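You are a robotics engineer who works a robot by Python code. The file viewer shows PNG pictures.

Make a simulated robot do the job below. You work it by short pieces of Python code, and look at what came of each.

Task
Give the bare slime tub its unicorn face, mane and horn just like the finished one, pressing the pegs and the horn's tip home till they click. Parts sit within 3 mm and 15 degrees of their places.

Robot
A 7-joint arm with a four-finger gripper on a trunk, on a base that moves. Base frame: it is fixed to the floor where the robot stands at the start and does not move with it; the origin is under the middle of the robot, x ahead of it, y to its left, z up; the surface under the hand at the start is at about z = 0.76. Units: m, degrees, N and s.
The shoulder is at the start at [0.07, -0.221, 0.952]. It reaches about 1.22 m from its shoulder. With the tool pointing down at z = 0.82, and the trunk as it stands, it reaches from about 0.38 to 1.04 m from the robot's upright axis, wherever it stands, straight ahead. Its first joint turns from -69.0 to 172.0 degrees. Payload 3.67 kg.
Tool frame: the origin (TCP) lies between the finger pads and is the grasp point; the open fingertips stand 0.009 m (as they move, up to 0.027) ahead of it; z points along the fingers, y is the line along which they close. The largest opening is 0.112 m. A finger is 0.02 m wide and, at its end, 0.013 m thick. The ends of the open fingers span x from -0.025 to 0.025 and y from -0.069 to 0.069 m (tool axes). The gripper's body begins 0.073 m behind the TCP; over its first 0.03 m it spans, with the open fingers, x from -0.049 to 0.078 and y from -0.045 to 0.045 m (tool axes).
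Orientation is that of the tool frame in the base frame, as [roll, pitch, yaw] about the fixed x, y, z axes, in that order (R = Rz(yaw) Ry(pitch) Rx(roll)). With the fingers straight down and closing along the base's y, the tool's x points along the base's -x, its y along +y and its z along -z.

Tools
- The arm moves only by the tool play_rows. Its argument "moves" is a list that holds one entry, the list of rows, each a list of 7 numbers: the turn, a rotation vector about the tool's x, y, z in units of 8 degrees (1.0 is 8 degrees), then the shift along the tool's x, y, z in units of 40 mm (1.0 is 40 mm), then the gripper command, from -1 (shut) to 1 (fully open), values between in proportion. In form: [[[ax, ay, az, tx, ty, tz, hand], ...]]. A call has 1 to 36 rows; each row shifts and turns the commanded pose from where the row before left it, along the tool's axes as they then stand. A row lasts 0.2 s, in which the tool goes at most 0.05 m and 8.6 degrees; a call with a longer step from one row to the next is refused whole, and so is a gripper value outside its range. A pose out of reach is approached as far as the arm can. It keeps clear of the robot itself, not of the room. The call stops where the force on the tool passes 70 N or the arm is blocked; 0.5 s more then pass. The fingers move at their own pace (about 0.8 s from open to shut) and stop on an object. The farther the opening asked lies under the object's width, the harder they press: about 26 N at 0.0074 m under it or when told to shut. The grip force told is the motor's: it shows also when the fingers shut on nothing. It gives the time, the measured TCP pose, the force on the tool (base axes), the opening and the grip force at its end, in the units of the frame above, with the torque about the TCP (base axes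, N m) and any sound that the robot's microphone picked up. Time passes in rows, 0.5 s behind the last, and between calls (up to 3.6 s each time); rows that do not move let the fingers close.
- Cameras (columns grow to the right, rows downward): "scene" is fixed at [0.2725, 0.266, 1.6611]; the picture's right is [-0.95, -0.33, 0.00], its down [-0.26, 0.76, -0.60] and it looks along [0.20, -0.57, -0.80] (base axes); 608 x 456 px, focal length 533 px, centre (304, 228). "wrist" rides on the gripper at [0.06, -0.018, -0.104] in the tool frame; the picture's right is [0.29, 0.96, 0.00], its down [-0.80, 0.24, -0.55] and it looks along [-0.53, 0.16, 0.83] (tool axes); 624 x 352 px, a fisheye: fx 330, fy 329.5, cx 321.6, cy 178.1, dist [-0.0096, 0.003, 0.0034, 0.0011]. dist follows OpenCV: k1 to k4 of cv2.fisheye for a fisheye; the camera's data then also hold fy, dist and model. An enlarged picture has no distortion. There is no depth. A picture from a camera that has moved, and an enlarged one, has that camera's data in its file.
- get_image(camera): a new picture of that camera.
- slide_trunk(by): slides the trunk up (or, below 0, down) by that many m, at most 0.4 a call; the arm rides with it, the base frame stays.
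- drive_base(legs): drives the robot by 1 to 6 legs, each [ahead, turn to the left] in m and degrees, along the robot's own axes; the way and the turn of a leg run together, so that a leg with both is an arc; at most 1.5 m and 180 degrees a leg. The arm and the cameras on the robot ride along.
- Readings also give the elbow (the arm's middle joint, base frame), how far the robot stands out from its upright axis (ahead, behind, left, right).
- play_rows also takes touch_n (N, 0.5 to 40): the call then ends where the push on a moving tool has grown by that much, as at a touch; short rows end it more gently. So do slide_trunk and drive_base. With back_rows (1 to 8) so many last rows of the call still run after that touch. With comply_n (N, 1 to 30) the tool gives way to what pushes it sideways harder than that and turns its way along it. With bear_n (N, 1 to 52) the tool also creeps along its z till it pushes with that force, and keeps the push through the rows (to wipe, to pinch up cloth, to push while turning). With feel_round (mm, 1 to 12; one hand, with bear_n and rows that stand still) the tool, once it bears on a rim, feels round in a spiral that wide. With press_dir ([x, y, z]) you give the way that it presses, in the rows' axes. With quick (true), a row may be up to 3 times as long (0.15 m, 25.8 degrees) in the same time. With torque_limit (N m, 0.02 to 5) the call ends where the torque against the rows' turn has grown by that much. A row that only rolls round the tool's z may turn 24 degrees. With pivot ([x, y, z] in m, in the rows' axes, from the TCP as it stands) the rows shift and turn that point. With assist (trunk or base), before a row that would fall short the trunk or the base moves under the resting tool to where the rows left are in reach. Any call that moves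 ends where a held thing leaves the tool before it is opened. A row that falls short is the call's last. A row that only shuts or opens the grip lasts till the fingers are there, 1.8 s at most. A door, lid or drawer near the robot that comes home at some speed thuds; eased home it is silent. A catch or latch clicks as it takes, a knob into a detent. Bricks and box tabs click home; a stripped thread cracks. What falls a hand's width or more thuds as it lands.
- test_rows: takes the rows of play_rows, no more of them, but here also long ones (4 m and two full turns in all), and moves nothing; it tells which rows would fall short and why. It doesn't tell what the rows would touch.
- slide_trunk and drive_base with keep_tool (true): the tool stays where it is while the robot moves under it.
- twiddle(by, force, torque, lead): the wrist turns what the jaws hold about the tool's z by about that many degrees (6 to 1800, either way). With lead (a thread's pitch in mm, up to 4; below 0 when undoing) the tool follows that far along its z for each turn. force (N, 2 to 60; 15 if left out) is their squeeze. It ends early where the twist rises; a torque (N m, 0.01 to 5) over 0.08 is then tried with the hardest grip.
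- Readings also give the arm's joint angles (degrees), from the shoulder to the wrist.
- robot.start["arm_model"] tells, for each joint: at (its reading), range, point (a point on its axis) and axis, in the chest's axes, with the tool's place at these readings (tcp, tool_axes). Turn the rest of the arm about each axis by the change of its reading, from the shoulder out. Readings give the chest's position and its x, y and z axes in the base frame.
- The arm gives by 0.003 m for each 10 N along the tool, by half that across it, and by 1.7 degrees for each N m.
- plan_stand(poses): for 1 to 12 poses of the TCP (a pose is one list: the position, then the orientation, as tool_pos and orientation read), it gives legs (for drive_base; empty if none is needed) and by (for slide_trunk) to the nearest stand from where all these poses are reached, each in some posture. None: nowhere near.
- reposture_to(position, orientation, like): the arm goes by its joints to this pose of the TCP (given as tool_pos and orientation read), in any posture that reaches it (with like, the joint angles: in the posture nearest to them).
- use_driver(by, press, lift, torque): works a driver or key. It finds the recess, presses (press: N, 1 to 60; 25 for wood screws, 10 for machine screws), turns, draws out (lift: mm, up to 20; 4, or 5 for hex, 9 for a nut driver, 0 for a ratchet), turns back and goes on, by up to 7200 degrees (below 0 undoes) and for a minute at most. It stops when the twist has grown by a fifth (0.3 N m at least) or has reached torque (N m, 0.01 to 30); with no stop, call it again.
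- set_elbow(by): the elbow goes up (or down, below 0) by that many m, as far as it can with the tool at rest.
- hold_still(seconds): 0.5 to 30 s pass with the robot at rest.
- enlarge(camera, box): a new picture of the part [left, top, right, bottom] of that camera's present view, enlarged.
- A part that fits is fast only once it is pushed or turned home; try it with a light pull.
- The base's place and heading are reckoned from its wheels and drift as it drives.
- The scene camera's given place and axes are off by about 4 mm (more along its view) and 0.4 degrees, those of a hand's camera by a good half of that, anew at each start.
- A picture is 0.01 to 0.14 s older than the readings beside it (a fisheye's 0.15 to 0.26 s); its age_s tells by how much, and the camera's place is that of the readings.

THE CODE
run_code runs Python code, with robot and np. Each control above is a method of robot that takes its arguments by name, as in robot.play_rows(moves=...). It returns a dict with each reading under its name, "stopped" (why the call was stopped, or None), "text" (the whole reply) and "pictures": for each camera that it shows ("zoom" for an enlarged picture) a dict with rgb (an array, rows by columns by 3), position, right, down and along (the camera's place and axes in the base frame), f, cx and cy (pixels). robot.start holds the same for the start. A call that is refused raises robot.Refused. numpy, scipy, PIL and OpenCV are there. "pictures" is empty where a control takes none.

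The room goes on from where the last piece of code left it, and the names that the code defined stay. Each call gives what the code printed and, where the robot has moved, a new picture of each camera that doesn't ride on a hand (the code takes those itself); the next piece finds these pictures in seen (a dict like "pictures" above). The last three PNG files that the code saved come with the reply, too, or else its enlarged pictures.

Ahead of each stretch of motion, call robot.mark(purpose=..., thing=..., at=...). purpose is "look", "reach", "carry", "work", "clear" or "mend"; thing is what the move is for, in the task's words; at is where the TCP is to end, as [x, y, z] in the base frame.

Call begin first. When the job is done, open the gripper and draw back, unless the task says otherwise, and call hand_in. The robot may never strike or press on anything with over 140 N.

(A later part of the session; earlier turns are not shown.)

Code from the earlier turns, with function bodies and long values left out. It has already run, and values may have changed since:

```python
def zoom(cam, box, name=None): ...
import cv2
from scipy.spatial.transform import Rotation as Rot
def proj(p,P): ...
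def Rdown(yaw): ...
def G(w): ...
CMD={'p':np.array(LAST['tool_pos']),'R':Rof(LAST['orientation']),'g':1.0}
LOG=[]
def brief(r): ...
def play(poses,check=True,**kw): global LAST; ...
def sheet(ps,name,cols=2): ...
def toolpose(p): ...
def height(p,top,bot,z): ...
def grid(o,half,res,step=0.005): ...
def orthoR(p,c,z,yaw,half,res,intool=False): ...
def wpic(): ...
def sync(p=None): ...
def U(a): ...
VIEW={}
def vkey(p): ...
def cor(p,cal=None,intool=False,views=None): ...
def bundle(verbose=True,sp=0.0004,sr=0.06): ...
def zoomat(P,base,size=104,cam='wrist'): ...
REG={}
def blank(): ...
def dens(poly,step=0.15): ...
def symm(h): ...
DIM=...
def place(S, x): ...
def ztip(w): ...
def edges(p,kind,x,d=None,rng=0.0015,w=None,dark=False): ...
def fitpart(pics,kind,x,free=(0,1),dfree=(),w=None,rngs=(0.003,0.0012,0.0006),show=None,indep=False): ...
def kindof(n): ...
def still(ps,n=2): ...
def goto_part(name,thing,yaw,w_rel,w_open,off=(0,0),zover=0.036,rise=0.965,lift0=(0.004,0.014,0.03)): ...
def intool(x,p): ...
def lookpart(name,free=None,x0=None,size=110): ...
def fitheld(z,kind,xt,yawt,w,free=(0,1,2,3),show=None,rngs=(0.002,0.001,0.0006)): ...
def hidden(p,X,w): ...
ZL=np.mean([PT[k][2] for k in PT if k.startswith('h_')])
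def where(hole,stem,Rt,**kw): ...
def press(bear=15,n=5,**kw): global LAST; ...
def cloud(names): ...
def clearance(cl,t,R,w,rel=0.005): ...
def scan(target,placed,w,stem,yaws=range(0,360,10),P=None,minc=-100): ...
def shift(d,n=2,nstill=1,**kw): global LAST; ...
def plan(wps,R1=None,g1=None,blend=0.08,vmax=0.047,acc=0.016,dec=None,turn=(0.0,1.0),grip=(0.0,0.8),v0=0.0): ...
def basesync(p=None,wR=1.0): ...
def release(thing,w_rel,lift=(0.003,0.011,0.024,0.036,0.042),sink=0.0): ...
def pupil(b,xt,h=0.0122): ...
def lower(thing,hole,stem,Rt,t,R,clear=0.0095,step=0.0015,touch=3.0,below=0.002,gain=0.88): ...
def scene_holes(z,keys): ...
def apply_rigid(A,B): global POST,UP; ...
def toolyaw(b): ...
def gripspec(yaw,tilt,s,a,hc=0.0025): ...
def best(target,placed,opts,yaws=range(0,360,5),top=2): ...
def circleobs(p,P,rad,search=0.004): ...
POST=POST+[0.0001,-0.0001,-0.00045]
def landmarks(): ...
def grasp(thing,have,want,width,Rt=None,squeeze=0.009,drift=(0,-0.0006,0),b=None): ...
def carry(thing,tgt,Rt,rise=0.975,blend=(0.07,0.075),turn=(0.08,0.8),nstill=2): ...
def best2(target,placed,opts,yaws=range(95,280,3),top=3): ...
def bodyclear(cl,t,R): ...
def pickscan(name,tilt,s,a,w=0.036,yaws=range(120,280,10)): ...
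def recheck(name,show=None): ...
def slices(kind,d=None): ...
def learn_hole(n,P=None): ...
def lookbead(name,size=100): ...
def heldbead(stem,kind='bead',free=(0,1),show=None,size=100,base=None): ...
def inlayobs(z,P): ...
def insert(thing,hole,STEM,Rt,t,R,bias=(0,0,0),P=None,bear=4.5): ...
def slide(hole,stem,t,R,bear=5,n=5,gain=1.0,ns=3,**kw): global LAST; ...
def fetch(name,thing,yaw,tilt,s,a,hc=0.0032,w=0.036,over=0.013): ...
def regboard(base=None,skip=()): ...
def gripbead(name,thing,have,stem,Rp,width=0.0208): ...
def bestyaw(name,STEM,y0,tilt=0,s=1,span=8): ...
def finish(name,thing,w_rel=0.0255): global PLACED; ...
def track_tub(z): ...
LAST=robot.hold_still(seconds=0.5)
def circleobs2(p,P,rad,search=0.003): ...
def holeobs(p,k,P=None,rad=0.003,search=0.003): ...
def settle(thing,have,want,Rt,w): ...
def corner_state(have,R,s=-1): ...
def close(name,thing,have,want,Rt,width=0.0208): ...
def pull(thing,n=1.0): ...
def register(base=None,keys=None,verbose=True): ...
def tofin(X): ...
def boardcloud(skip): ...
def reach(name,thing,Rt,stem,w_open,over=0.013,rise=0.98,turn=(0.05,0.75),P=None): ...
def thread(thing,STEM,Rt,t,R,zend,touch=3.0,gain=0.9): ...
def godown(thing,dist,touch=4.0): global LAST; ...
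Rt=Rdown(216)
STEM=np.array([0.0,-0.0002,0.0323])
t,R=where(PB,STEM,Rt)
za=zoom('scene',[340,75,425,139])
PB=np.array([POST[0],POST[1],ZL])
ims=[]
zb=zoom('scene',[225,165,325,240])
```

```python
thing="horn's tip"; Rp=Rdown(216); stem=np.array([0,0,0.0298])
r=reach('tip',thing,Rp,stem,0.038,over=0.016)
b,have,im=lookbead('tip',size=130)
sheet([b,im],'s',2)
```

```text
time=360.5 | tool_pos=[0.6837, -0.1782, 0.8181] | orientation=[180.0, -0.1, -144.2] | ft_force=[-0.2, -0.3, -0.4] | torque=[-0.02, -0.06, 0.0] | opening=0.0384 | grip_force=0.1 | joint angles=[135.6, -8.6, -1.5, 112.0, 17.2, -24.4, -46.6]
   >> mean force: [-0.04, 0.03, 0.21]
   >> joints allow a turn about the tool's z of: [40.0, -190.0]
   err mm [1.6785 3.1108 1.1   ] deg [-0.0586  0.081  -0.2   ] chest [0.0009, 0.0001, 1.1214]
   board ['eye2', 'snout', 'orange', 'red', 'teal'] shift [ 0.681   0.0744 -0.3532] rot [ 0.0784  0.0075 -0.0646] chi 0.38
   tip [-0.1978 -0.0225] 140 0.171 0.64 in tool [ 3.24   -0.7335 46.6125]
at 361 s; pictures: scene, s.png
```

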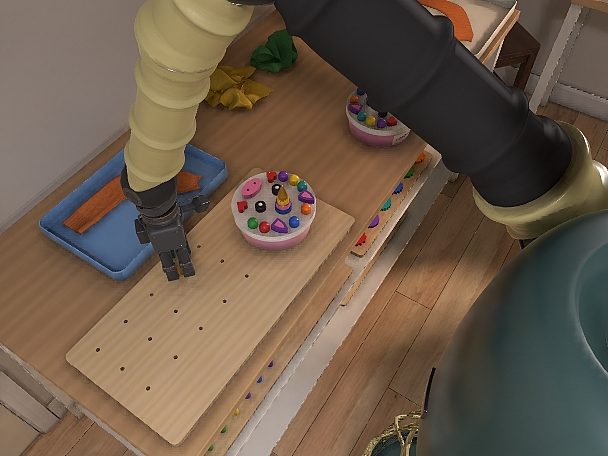

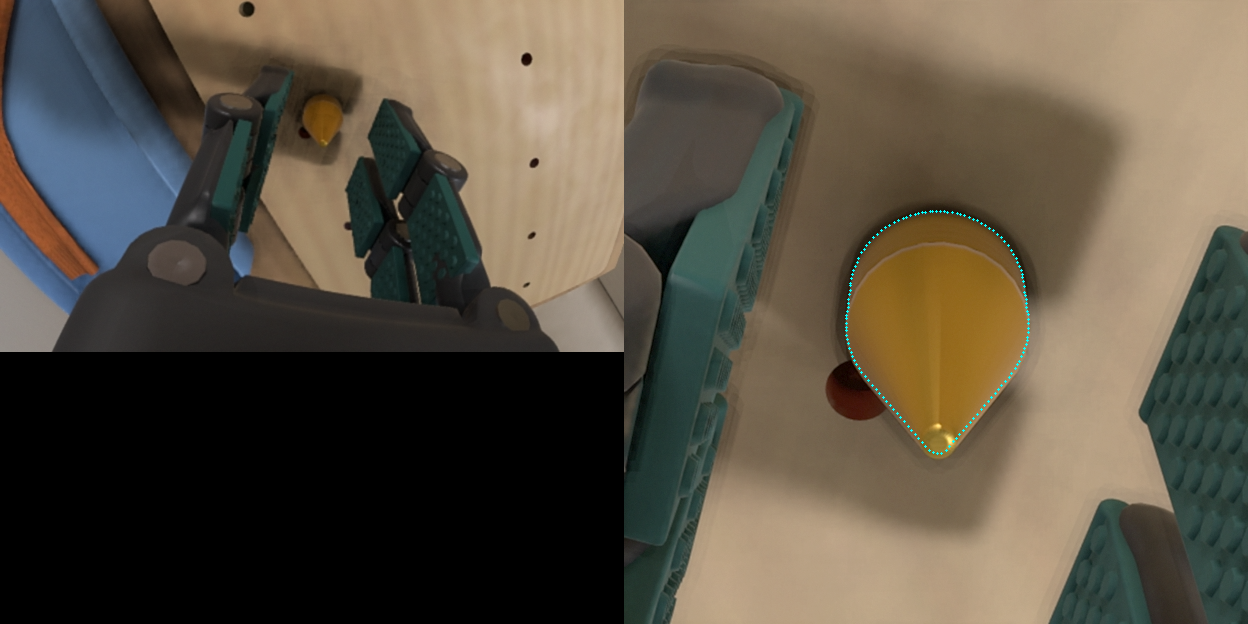

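```python
r=settle(thing,have,stem,Rp,0.028)
b,have,im=lookbead('tip',size=130)
sheet([b,im],'s',2)
```

```text
time=361.8 | tool_pos=[0.6801, -0.1826, 0.8006] | orientation=[179.9, -0.2, -144.2] | ft_force=[0.2, -0.1, -0.9] | torque=[0.02, -0.02, -0.01] | opening=0.0282 | grip_force=0.1 | joint angles=[133.9, -8.0, -1.4, 112.1, 17.0, -22.7, -46.8]
   >> mean force: [-0.06, 0.0, 0.17]
   >> joints allow a turn about the tool's z of: [50.0, -190.0]
   err mm [-1.214  -1.5213 -0.7223] deg [-0.0363  0.2206 -0.2002] chest [0.0009, 0.0001, 1.1214]
   board ['snout', 'orange', 'red', 'teal'] shift [-0.1253 -0.1747 -1.1013] rot [ 0.173  -0.0176 -0.0707] chi 0.39
   tip [-0.0203 -0.019 ] 139 0.189 0.62 in tool [-2.0716  0.127  28.6957]
at 362 s; pictures: scene, s.png
```

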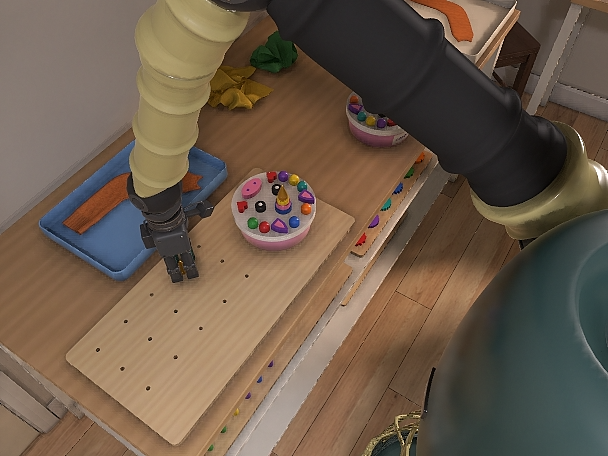

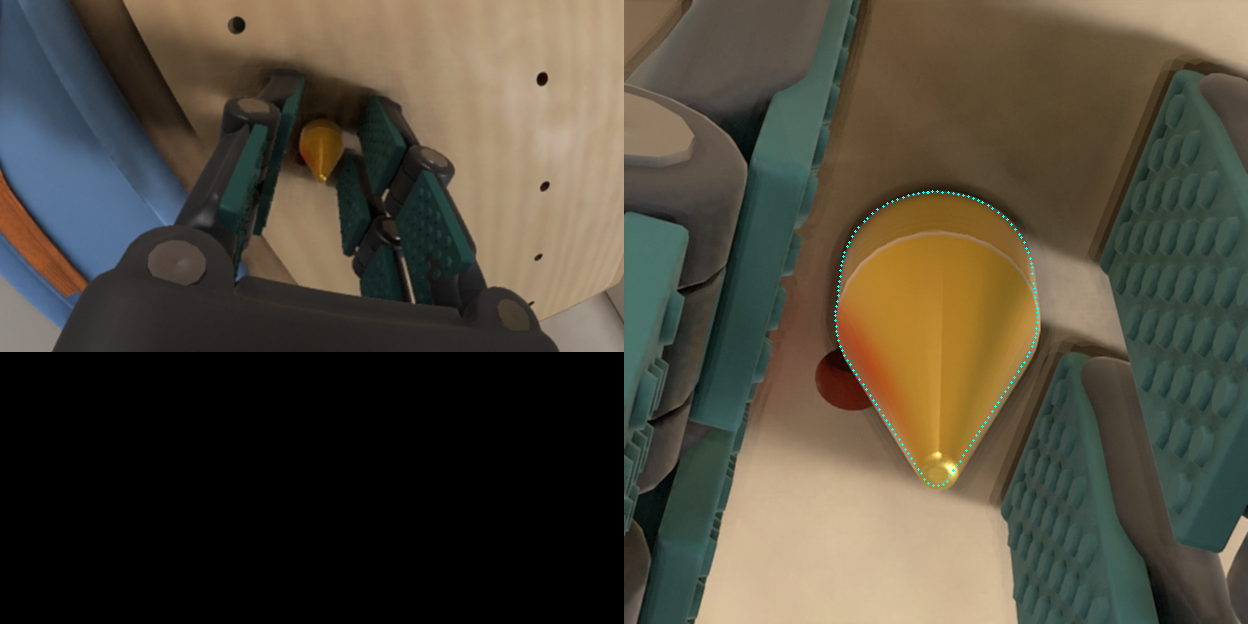

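```python
want=np.array([have[0]*0.2,0,0.0293])
STEM,b2,im=close('tip',thing,have,want,Rp,width=0.0165)
sheet([b2,im],'s',2)
```

```text
time=363.3 | tool_pos=[0.6819, -0.1816, 0.8008] | orientation=[179.9, -0.2, -144.2] | ft_force=[0.6, -0.6, 0.3] | torque=[-0.01, -0.02, 0.0] | opening=0.0157 | grip_force=24.2 | joint angles=[133.9, -8.0, -1.4, 111.9, 17.0, -22.9, -46.8]
   >> mean force: [-0.02, -0.01, 0.13]
   >> joints allow a turn about the tool's z of: [50.0, -190.0]
   err mm [ 0.2724 -0.1592 -0.6041] deg [ 0.0059  0.1552 -0.1496] chest [0.0009, 0.0001, 1.1214]
   board ['snout', 'orange', 'red', 'teal'] shift [ 0.591   0.7417 -0.7685] rot [ 0.0582  0.0006 -0.1091] chi 0.23
   board says [-0.7071  0.5451 29.0569]
   held [-0.5342  0.5749 29.0576] 56 0.223 0.57
at 363 s; pictures: scene, s.png
```

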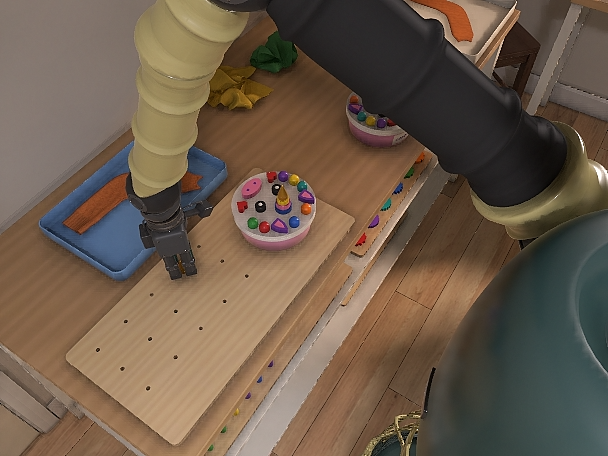

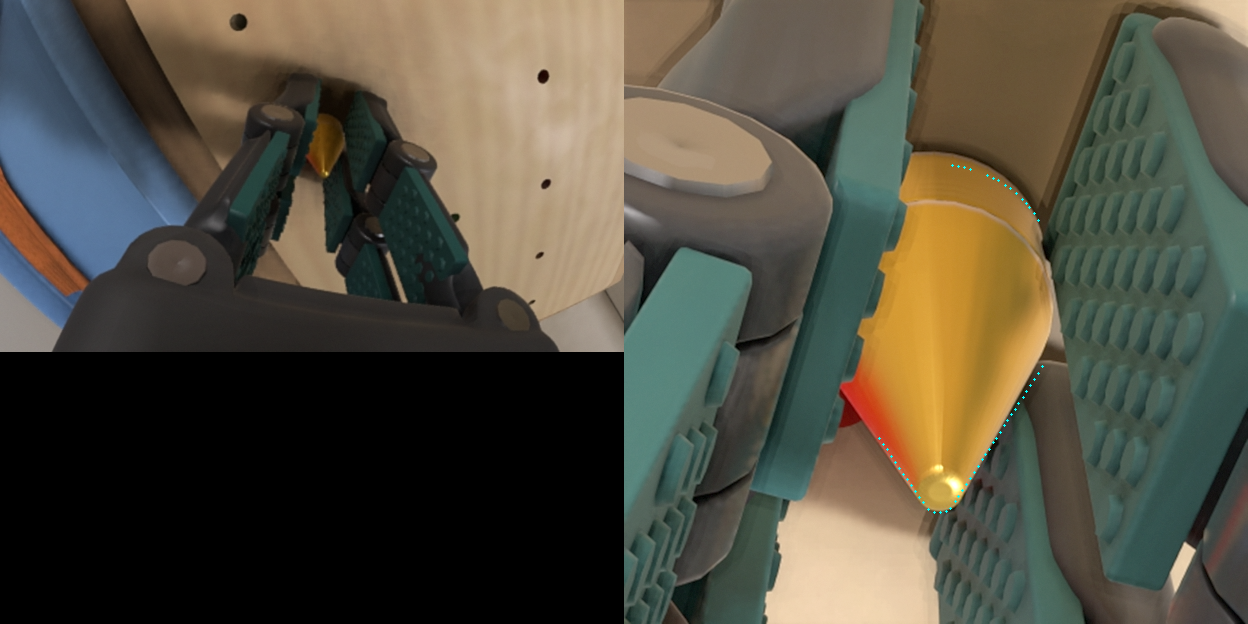

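```python
STEM=np.array([0.0001,0.0,0.0291]); Rt=Rdown(216)
r=carry(thing,POST+[0,0,0.012]-Rt@STEM,Rt,rise=0.98,blend=(0.07,0.05))
t,R=where(POST,STEM,Rt)
ims=[]; b=wpic(); xt=heldbead(STEM,kind='tip',show=ims,base=b,size=110)
za=zoom('scene',[340,75,425,139])
sheet([b,ims[0],za],'s',3)
```

```text
time=368.4 | tool_pos=[0.442, -0.7267, 0.9053] | orientation=[180.0, 0.0, -144.2] | ft_force=[0.0, -0.1, 0.2] | torque=[0.02, -0.04, 0.01] | opening=0.0157 | grip_force=24.0 | joint angles=[159.2, 31.6, -45.9, 111.3, -9.2, -32.0, -81.5]
   >> mean force: [0.09, -0.14, -0.2]
   >> joints allow a turn about the tool's z of: [320.0, -110.0]
   err mm [-2.3228 -0.9491 -0.2762] deg [-0.   0.  -0.2] chest [0.0013, -0.0009, 1.1225]
   reg ['pupA', 'pupB', 'nosA', 'nosB', 'earBin', 'heartA*'] shift [ 1.2185 -0.0774 -0.0377] rot [ 0.0233  0.0316 -0.17  ] chi 0.54
   OFF [-1.6059 -0.1646 10.5254] [-0.0923  0.0663 -0.293 ]
   held [-0.5577  0.5874 29.0984] 53 0.224 0.57
at 368 s; pictures: scene, s.png
```

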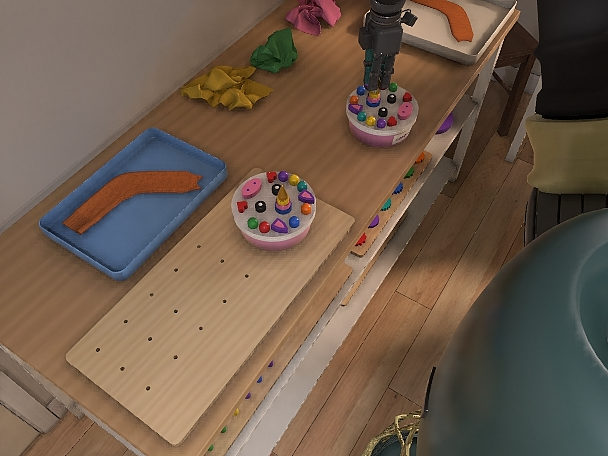

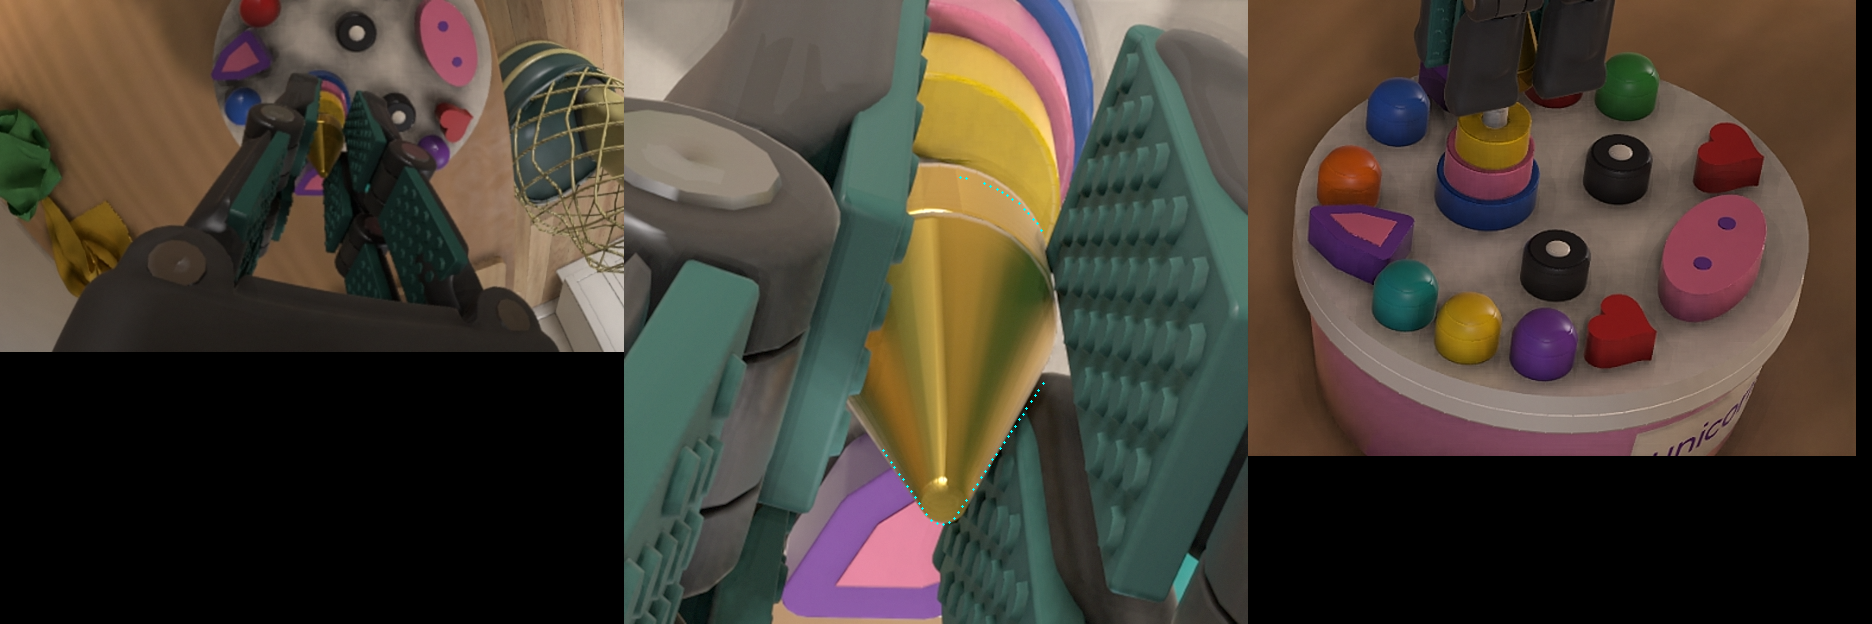

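```python
b=wpic(); tb,Rb=toolpose(b); dv=VIEW.get(vkey(b))
if dv is not None: tb=tb+dv[:3]; Rb=Rot.from_rotvec(dv[3:]).as_matrix()@Rb
z=zoomat(tb+Rb@np.array([0,0,0.02]),b,80); pc=cor(z)
print(DIM['tip'], dv)
im=np.clip((z['rgb']/255.)**0.75*270,0,255).astype(np.uint8).copy()
def ringpts(c,zz,r=0.0094,a=np.radians(np.arange(-40,100,5))): return np.array([tb+Rb@np.array([c[0]+r*np.cos(q),c[1]+r*np.sin(q),zz]) for q in a])
for zz,col in ((0.0291,(0,255,255)),(0.0291-0.0082,(255,0,255))):
    for u,v in proj(pc,ringpts((0,-0.0002),zz)): cv2.circle(im,(int(round(u)),int(round(v))),1,col,-1)
u,v=proj(pc,tb+Rb@np.array([0,-0.0002,0.0291-0.0335])); cv2.circle(im,(int(u),int(v)),3,(255,0,0),-1)
# the post's top and the yellow ring's top rim by the registration
for u,v in proj(pc,np.array([[POST[0]+0.0112*np.cos(q),POST[1]+0.0112*np.sin(q),ZL+0.032] for q in np.radians(np.arange(0,360,6))])): cv2.circle(im,(int(round(u)),int(round(v))),1,(0,0,255),-1)
sheet([cv2.resize(im,None,fx=1.6,fy=1.6,interpolation=cv2.INTER_CUBIC)],'s',1); print({k:DIM[k] for k in DIM})
```

```text
[9.4, 8.2, 34.0] [ 0.0012 -0.0001 -0.      0.0004  0.0006 -0.003 ]
{'bead': [10.48, 11.5, 17.5, 0.9, 3.0], 'eye': [10.85, 11.0], 'snout': [15.1, 26.3, 11.3], 'ringB': [16.9, 10.7], 'ringP': [14.5, 10.7], 'ringY': [12.05, 10.7], 'tip': [9.4, 8.2, 34.0], 'heart': [11.6], 'ear': [11.4]}
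at 368 s; pictures: s.png
```

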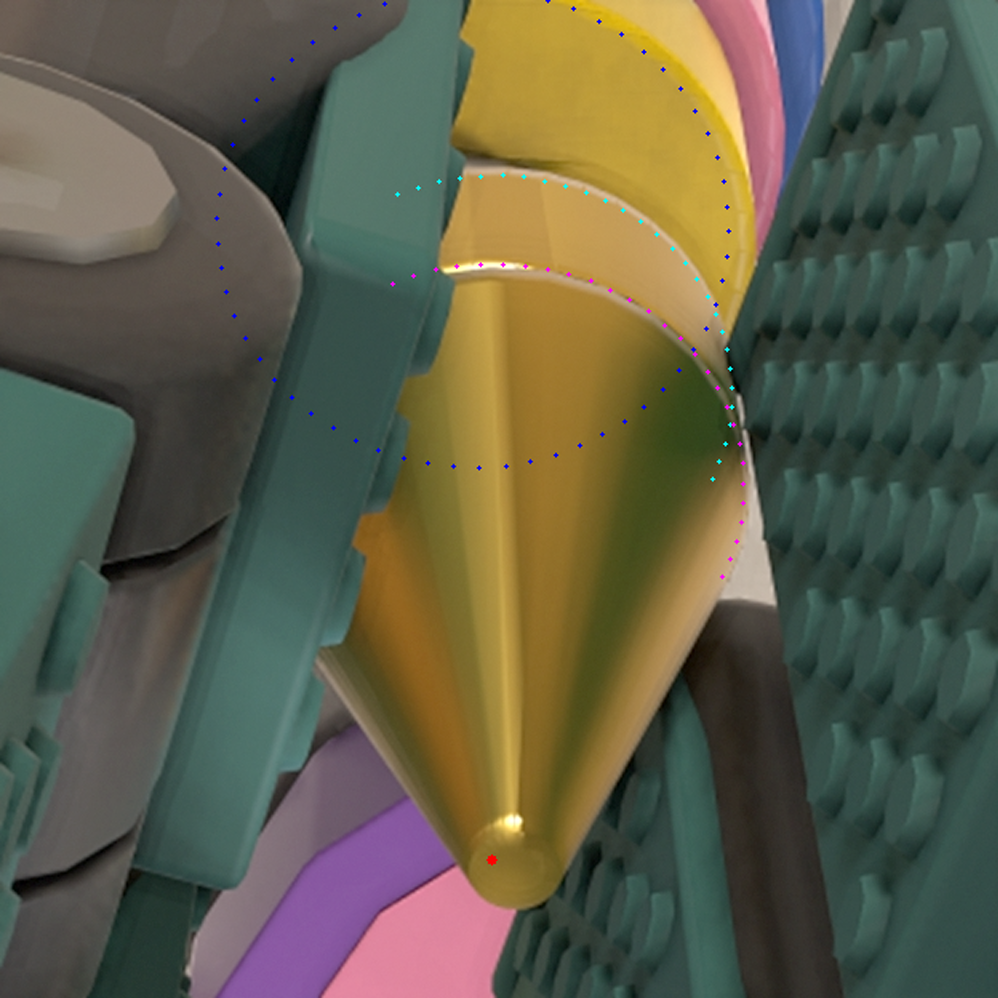

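```python
STEM=np.array([0.0002,-0.0002,0.0292])
r=thread(thing,STEM,Rt,t,R,0.0315,touch=3.0,gain=0.8)
t,R=where(POST,STEM,Rt); print('base over lid',((t+R@STEM)[2]-ZL)*1e3)
b=wpic(); z=zoomat(t+R@np.array([0,0,0.02]),b,110); za=zoom('scene',[355,80,400,114]); sheet([z,za],'s',2)
```

```text
time=370.4 | tool_pos=[0.4439, -0.7247, 0.8942] | orientation=[179.9, 0.1, -143.8] | ft_force=[-0.2, 0.5, -1.0] | torque=[0.03, 0.03, 0.01] | opening=0.0157 | grip_force=23.9 | joint angles=[158.2, 32.5, -45.3, 111.0, -9.6, -31.2, -81.6]
   >> joints allow a turn about the tool's z of: [320.0, -110.0]
   >> stopped in row 8: the force on the tool changed by as much as was asked; the commanded pose now lies on the row's line, as far along as the tool got
   err mm [-0.0791  0.8981  8.8939] deg [ 0.1397 -0.0219  0.2001] chest [0.0014, -0.0008, 1.1224]
   reg ['pupA', 'pupB', 'nosA', 'nosB', 'earBin', 'heartA*'] shift [-0.4916  0.4699 -1.3607] rot [ 0.0196  0.0308 -0.0552] chi 0.59
   OFF [-0.1724  0.261  -1.8123] [0.0684 0.0063 0.3043]
base over lid 38.057800584954116
at 370 s; pictures: scene, s.png
```

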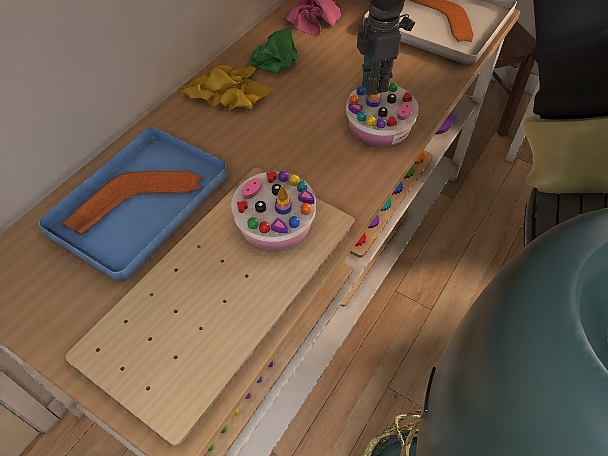

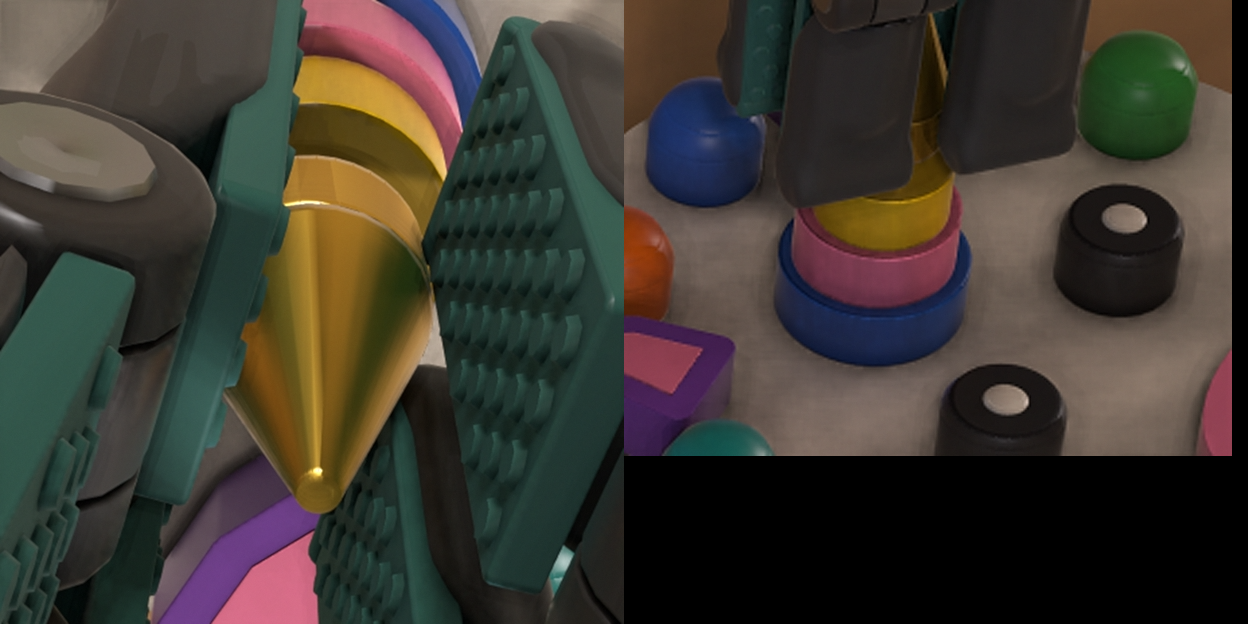

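```python
robot.mark(purpose='work',thing=thing,at=[float(LAST['tool_pos'][0]),float(LAST['tool_pos'][1]),float(LAST['tool_pos'][2]-0.006)])
r=press(6,n=5); print(r['text'][-400:])
t,R=where(POST,STEM,Rt); print('base over lid',((t+R@STEM)[2]-ZL)*1e3)
b=wpic(); z=zoomat(t+R@np.array([0,0,0.02]),b,110); za=zoom('scene',[355,80,400,114]); sheet([z,za],'s',2)
```

```text
time=371.6 | tool_pos=[0.4442, -0.7255, 0.892] | orientation=[179.9, 0.1, -143.8] | ft_force=[-1.3, 1.9, 4.2] | torque=[0.05, 0.02, -0.06] | opening=0.0157 | grip_force=24.4 | joint angles=[158.1, 32.6, -45.2, 111.0, -9.6, -31.1, -81.5]
   >> mean force: [-1.11, 1.98, 4.45]
   >> joints allow a turn about the tool's z of: [320.0, -110.0]
oint angles: [158.1, 32.6, -45.2, 111.0, -9.6, -31.1, -81.5]
elbow: [0.2532, -0.5251, 1.5048]
joints allow a turn about the tool's z of: [320.0, -110.0]
trunk travel left (down, up): [-0.571, 0.269]
robot x, y, heading: [0.0019, 0.0016, -0.1]
stands out: [0.514, 0.28, 0.3, 0.801]
chest position: [0.0012, -0.0004, 1.1225]
chest axes: [[1.0, 0.0, 0.0001], [0.0, 1.0, 0.0002], [-0.0001, -0.0002, 1.0]]
   reg ['pupA', 'pupB', 'nosA', 'nosB', 'earBin', 'heartA*'] shift [-0.3646  1.2112 -0.9138] rot [ 0.0121  0.0271 -0.0999] chi 0.54
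   OFF [-0.1608  0.3064 -2.4058] [-0.0014 -0.0197  0.337 ]
base over lid 37.46422042070341
at 372 s; pictures: scene, s.png
```

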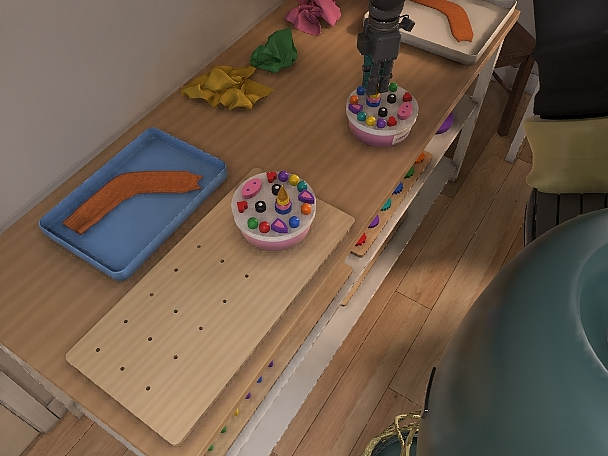

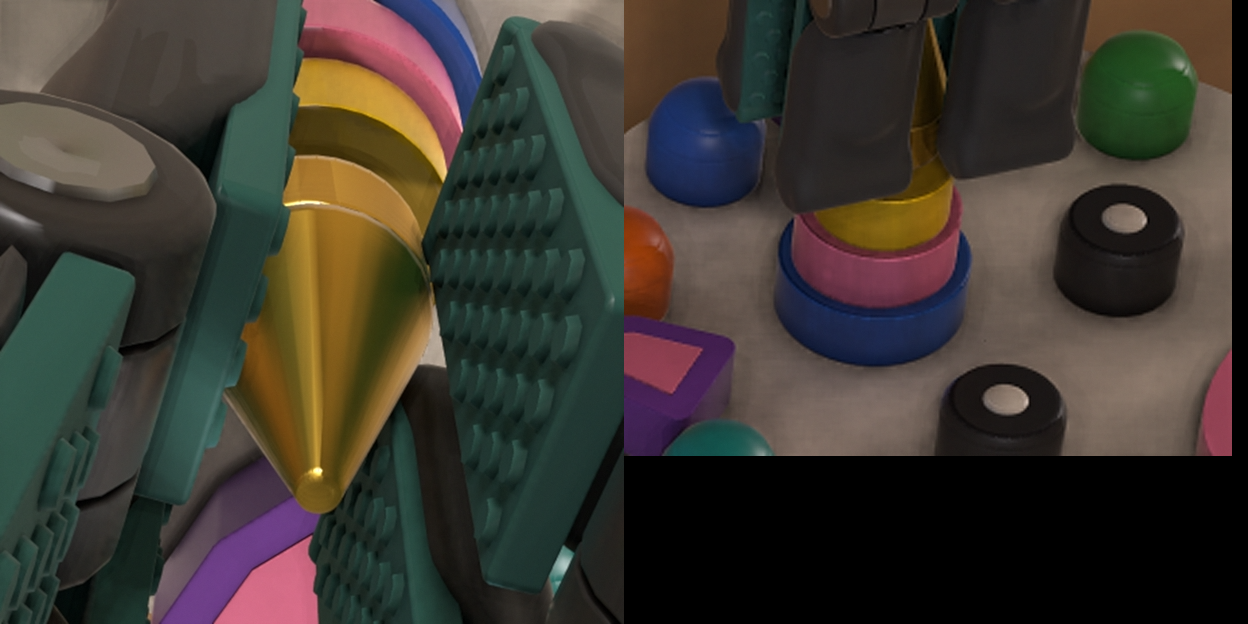

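```python
e=np.array([-0.0004,0.0007,0]); d=list(map(float,R.T@e/0.04/2)); g=CMD['g']
r=robot.play_rows(moves=[[[0,0,0,*d,g]]*2+[[0,0,0,0,0,0,g]]*5],bear_n=6.5); LAST=r; LOG.append(r); brief(r)
t,R=where(POST,STEM,Rt); print('base over lid',((t+R@STEM)[2]-ZL)*1e3)
b=wpic(); z=zoomat(t+R@np.array([0,0,0.02]),b,110); za=zoom('scene',[355,80,400,114]); sheet([z,za],'s',2)
```

```text
time=373.2 | tool_pos=[0.4442, -0.725, 0.8903] | orientation=[-179.9, 0.0, -143.7] | ft_force=[-0.9, -0.4, 5.5] | torque=[-0.04, -0.01, -0.01] | opening=0.0157 | grip_force=24.0 | joint angles=[158.0, 32.6, -45.2, 111.1, -9.6, -30.8, -81.5]
   >> mean force: [-0.46, -0.44, 5.58]
   >> joints allow a turn about the tool's z of: [320.0, -110.0]
   reg ['pupA', 'pupB', 'nosA', 'nosB', 'earBin', 'heartA*'] shift [ 0.3956  0.4872 -2.103 ] rot [ 0.006   0.0059 -0.0791] chi 0.5
   OFF [-0.094   0.3169 -3.7932] [-0.1624  0.0509  0.3511]
base over lid 36.07684325100069
at 373 s; pictures: scene, s.png
```

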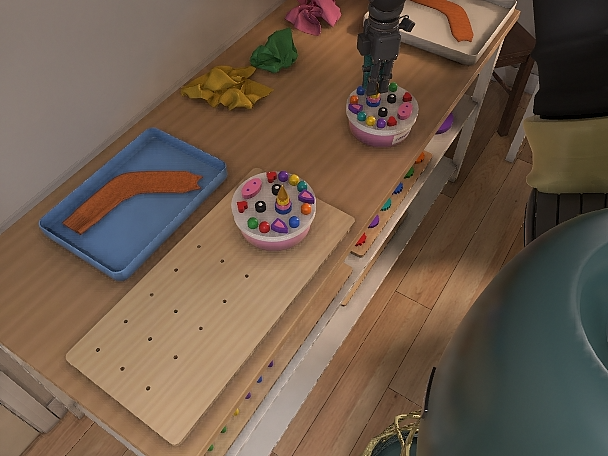

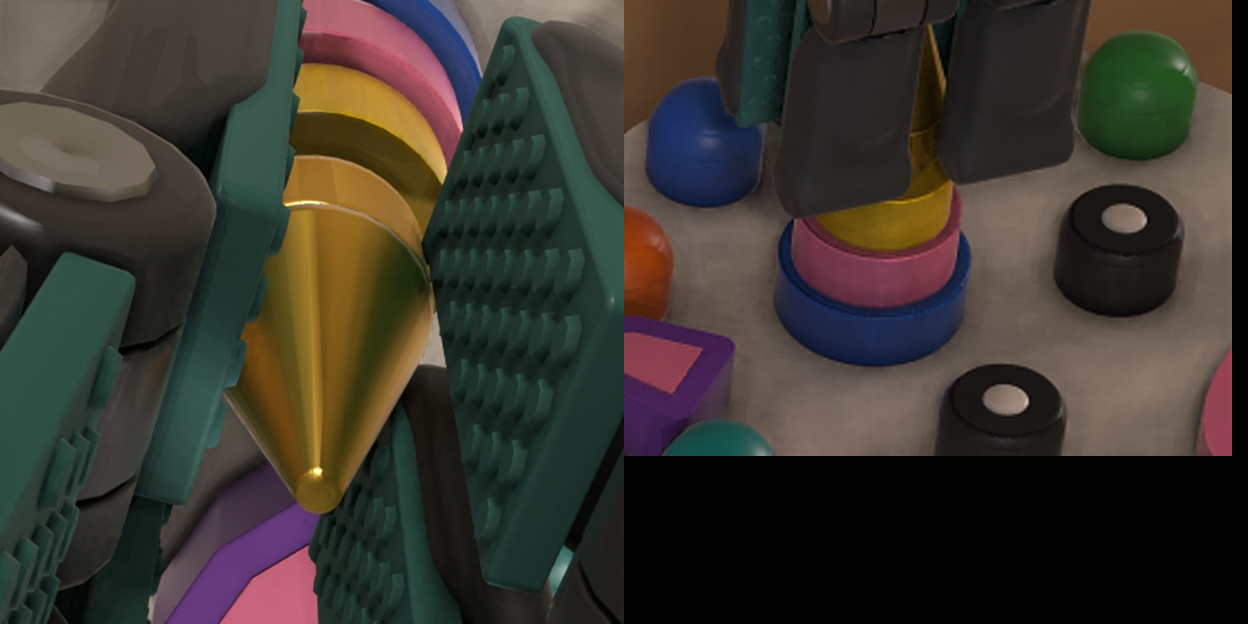

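```python
r=press(11,n=6)
t,R=where(POST,STEM,Rt); print('base over lid',((t+R@STEM)[2]-ZL)*1e3)
b=wpic(); z=zoomat(t+R@np.array([0,0,0.02]),b,110); za=zoom('scene',[355,80,400,114]); sheet([z,za],'s',2)
```

```text
time=374.6 | tool_pos=[0.4435, -0.7256, 0.8872] | orientation=[-179.9, 0.0, -143.7] | ft_force=[-0.2, -1.3, 8.2] | torque=[0.01, 0.01, -0.02] | opening=0.0157 | grip_force=23.3 | joint angles=[157.7, 32.8, -45.1, 111.0, -9.7, -30.5, -81.4]
   >> mean force: [-0.22, -0.54, 7.06]
   >> joints allow a turn about the tool's z of: [320.0, -110.0]
   >> heard: snap
   reg ['pupA', 'pupB', 'nosA', 'nosB', 'earBin', 'heartA*'] shift [ 0.5273 -0.4508 -0.9818] rot [ 0.0147  0.019  -0.0185] chi 0.54
   OFF [-0.0814  0.2558 -7.0672] [-0.1886  0.0102  0.3407]
base over lid 32.80287179833419
at 375 s; pictures: scene, s.png
```

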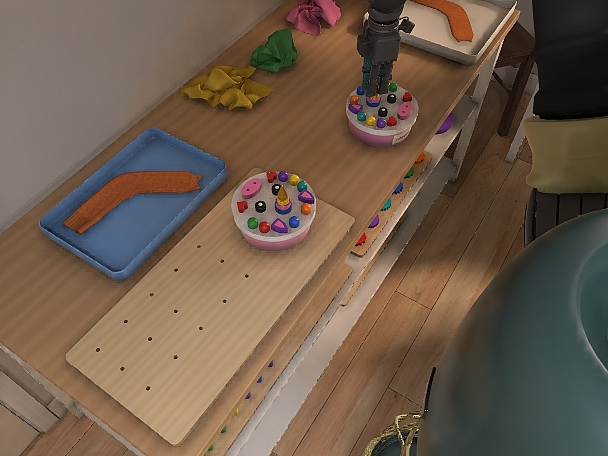

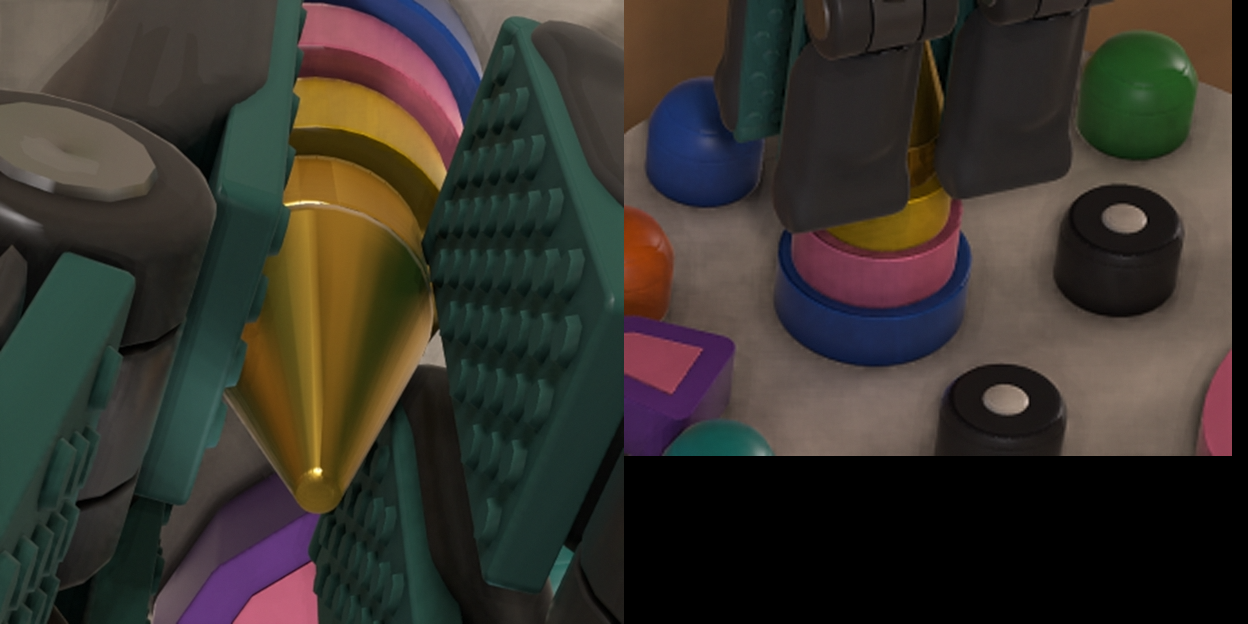

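```python
robot.mark(purpose='work',thing=thing,at=list(np.array(LAST['tool_pos'])+[0,0,0.001]))
r=shift([0,0,0.002],n=1,nstill=2); f=r['mean force'][2]
if f>-0.3 and 'pop' not in r['text']:
    r=shift([0,0,min(0.0012,max(f,0)*0.00028+0.0003)],n=1,nstill=2); f=r['mean force'][2]
t,R=where(POST,STEM,Rt); print('base over lid',((t+R@STEM)[2]-ZL)*1e3)
```

```text
time=375.3 | tool_pos=[0.4435, -0.7257, 0.8872] | orientation=[-180.0, 0.0, -143.7] | ft_force=[-0.1, 0.2, 3.4] | torque=[-0.04, 0.0, -0.02] | opening=0.0157 | grip_force=24.2 | joint angles=[157.7, 32.8, -45.1, 111.1, -9.7, -30.5, -81.4]
   >> mean force: [-0.1, -0.92, 3.9]
   >> joints allow a turn about the tool's z of: [320.0, -110.0]
time=376.0 | tool_pos=[0.4435, -0.7257, 0.8872] | orientation=[-180.0, 0.0, -143.7] | ft_force=[0.6, -1.0, 1.0] | torque=[0.02, 0.02, 0.02] | opening=0.0157 | grip_force=23.6 | joint angles=[157.8, 32.8, -45.1, 111.1, -9.7, -30.5, -81.4]
   >> mean force: [0.47, -0.38, 1.65]
   >> joints allow a turn about the tool's z of: [320.0, -110.0]
   reg ['pupA', 'pupB', 'nosA', 'nosB', 'earBin', 'heartA*'] shift [ 0.5854 -0.4539 -0.9536] rot [ 0.0206  0.0203 -0.0182] chi 0.53
   OFF [-0.0843  0.2562 -7.0795] [-0.0957  0.0375  0.3409]
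base over lid 32.79056717392148
at 376 s; pictures: scene, 1755_zoom.png, 1756_zoom.png, 1757_zoom.png
```

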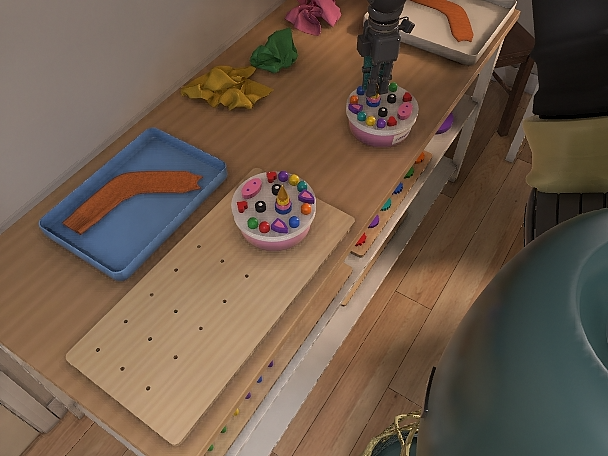

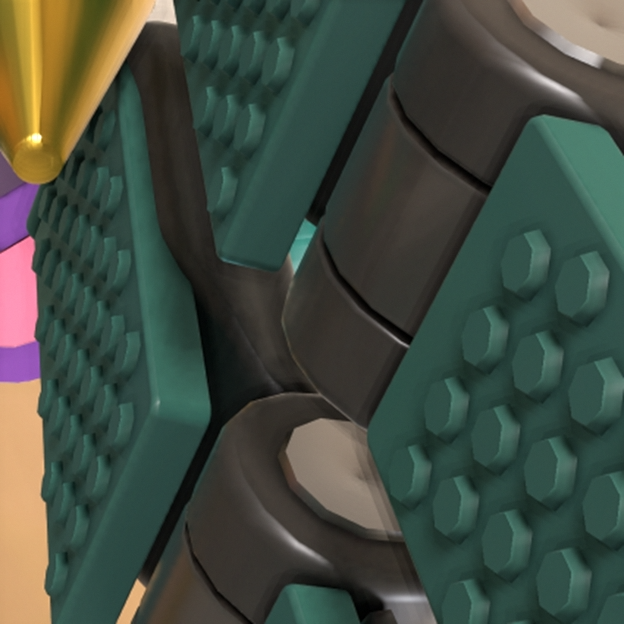

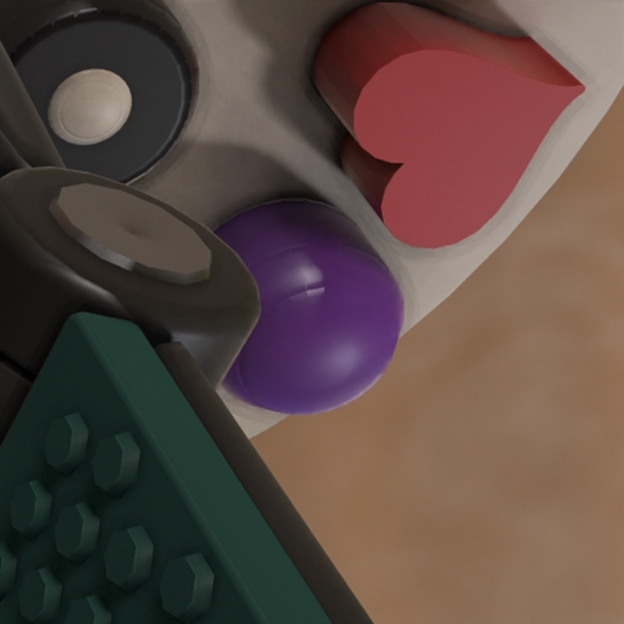

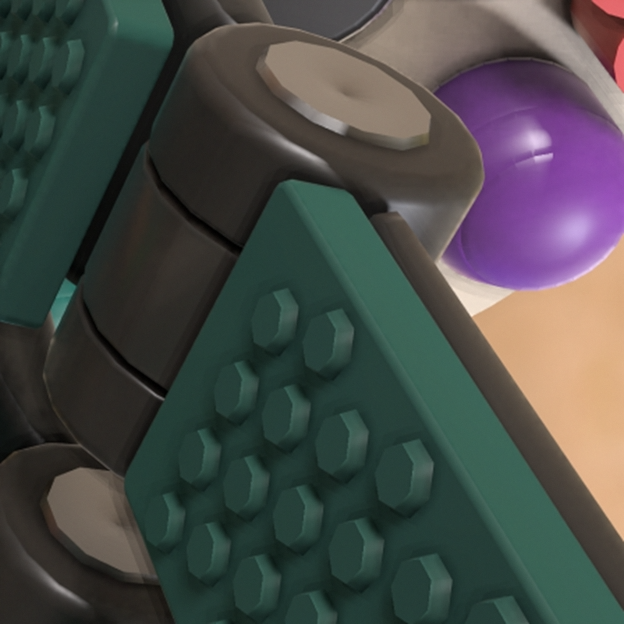

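```python
for d in (0.001,0.0005):
    r=shift([0,0,d],n=1,nstill=2); f=r['mean force'][2]
    if f<-0.7 or 'pop' in r['text']: break
t,R=where(POST,STEM,Rt); print('base over lid',((t+R@STEM)[2]-ZL)*1e3)
b=wpic(); z=zoomat(t+R@np.array([0,0,0.02]),b,110); za=zoom('scene',[355,80,400,114]); sheet([z,za],'s',2)
```

```text
time=376.7 | tool_pos=[0.4435, -0.7257, 0.8872] | orientation=[-180.0, 0.0, -143.7] | ft_force=[0.4, -0.8, -0.3] | torque=[0.0, 0.03, 0.02] | opening=0.0157 | grip_force=24.0 | joint angles=[157.8, 32.8, -45.1, 111.1, -9.7, -30.6, -81.4]
   >> mean force: [0.46, -1.71, -0.42]
   >> joints allow a turn about the tool's z of: [320.0, -110.0]
time=377.4 | tool_pos=[0.4435, -0.7257, 0.8872] | orientation=[-180.0, 0.0, -143.7] | ft_force=[0.2, -0.8, -1.7] | torque=[-0.02, 0.03, 0.0] | opening=0.0157 | grip_force=24.3 | joint angles=[157.8, 32.8, -45.1, 111.1, -9.7, -30.6, -81.4]
   >> mean force: [0.75, -1.53, -0.87]
   >> joints allow a turn about the tool's z of: [320.0, -110.0]
   reg ['pupA', 'pupB', 'nosA', 'nosB', 'earBin', 'heartA*'] shift [ 0.2485 -0.4274 -1.6406] rot [0.0134 0.0085 0.0121] chi 0.51
   OFF [-0.078   0.2723 -7.0872] [-0.0976  0.0639  0.3428]
base over lid 32.782901420437824
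at 377 s; pictures: scene, s.png
```

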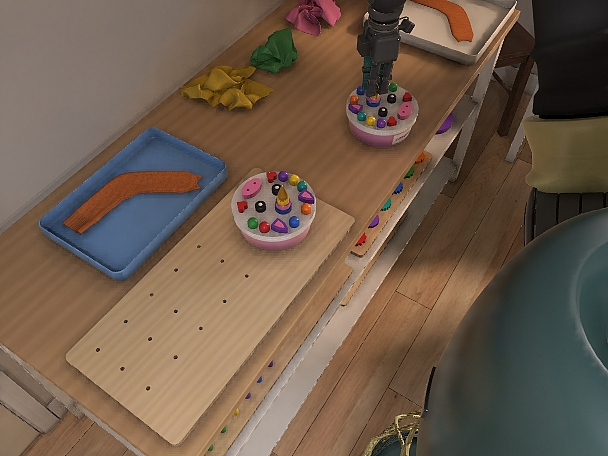

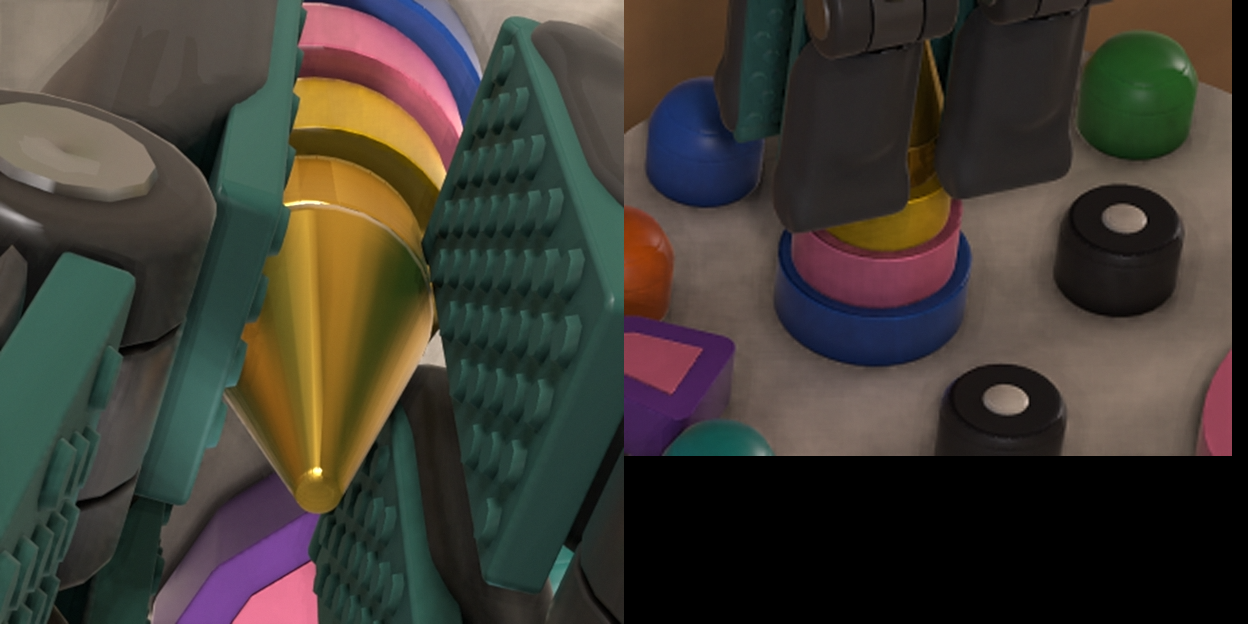

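```python
basesync(); p=CMD['p'].copy(); R=CMD['R']
dzs=[0,0,0.004,0.013,0.028,0.05,0.076,0.098,0.113,0.12,0.12]
ws=[0.028,0.03,0.034,0.042,0.056,0.074,0.092,0.106,0.112,0.112,0.112]
robot.mark(purpose='clear',thing=thing,at=list(p+[0,0,0.12]))
r=play([(p+[0,0,dz],R,G(w_)) for dz,w_ in zip(dzs,ws)])
za=zoom('scene',[335,72,435,147]); zb=zoom('scene',[225,165,325,240]); b=wpic(); z=zoomat(np.array([POST[0]-0.0,POST[1],ZL]),b,200)
sheet([za,zb,b,z],'s',2)
```

```text
time=380.3 | tool_pos=[0.4442, -0.7259, 1.0091] | orientation=[-179.9, 0.3, -143.7] | ft_force=[-0.5, -0.3, -0.9] | torque=[0.01, 0.03, -0.02] | opening=0.1122 | grip_force=0.1 | joint angles=[161.9, 22.2, -50.1, 109.8, 1.1, -41.8, -90.7]
   >> joints allow a turn about the tool's z of: [320.0, -90.0]
   err mm [ 0.4548 -0.6597  1.3855] deg [ 0.1527 -0.3285 -0.0154] chest [-0.0002, -0.0001, 1.1227]
at 380 s; pictures: scene, s.png
```

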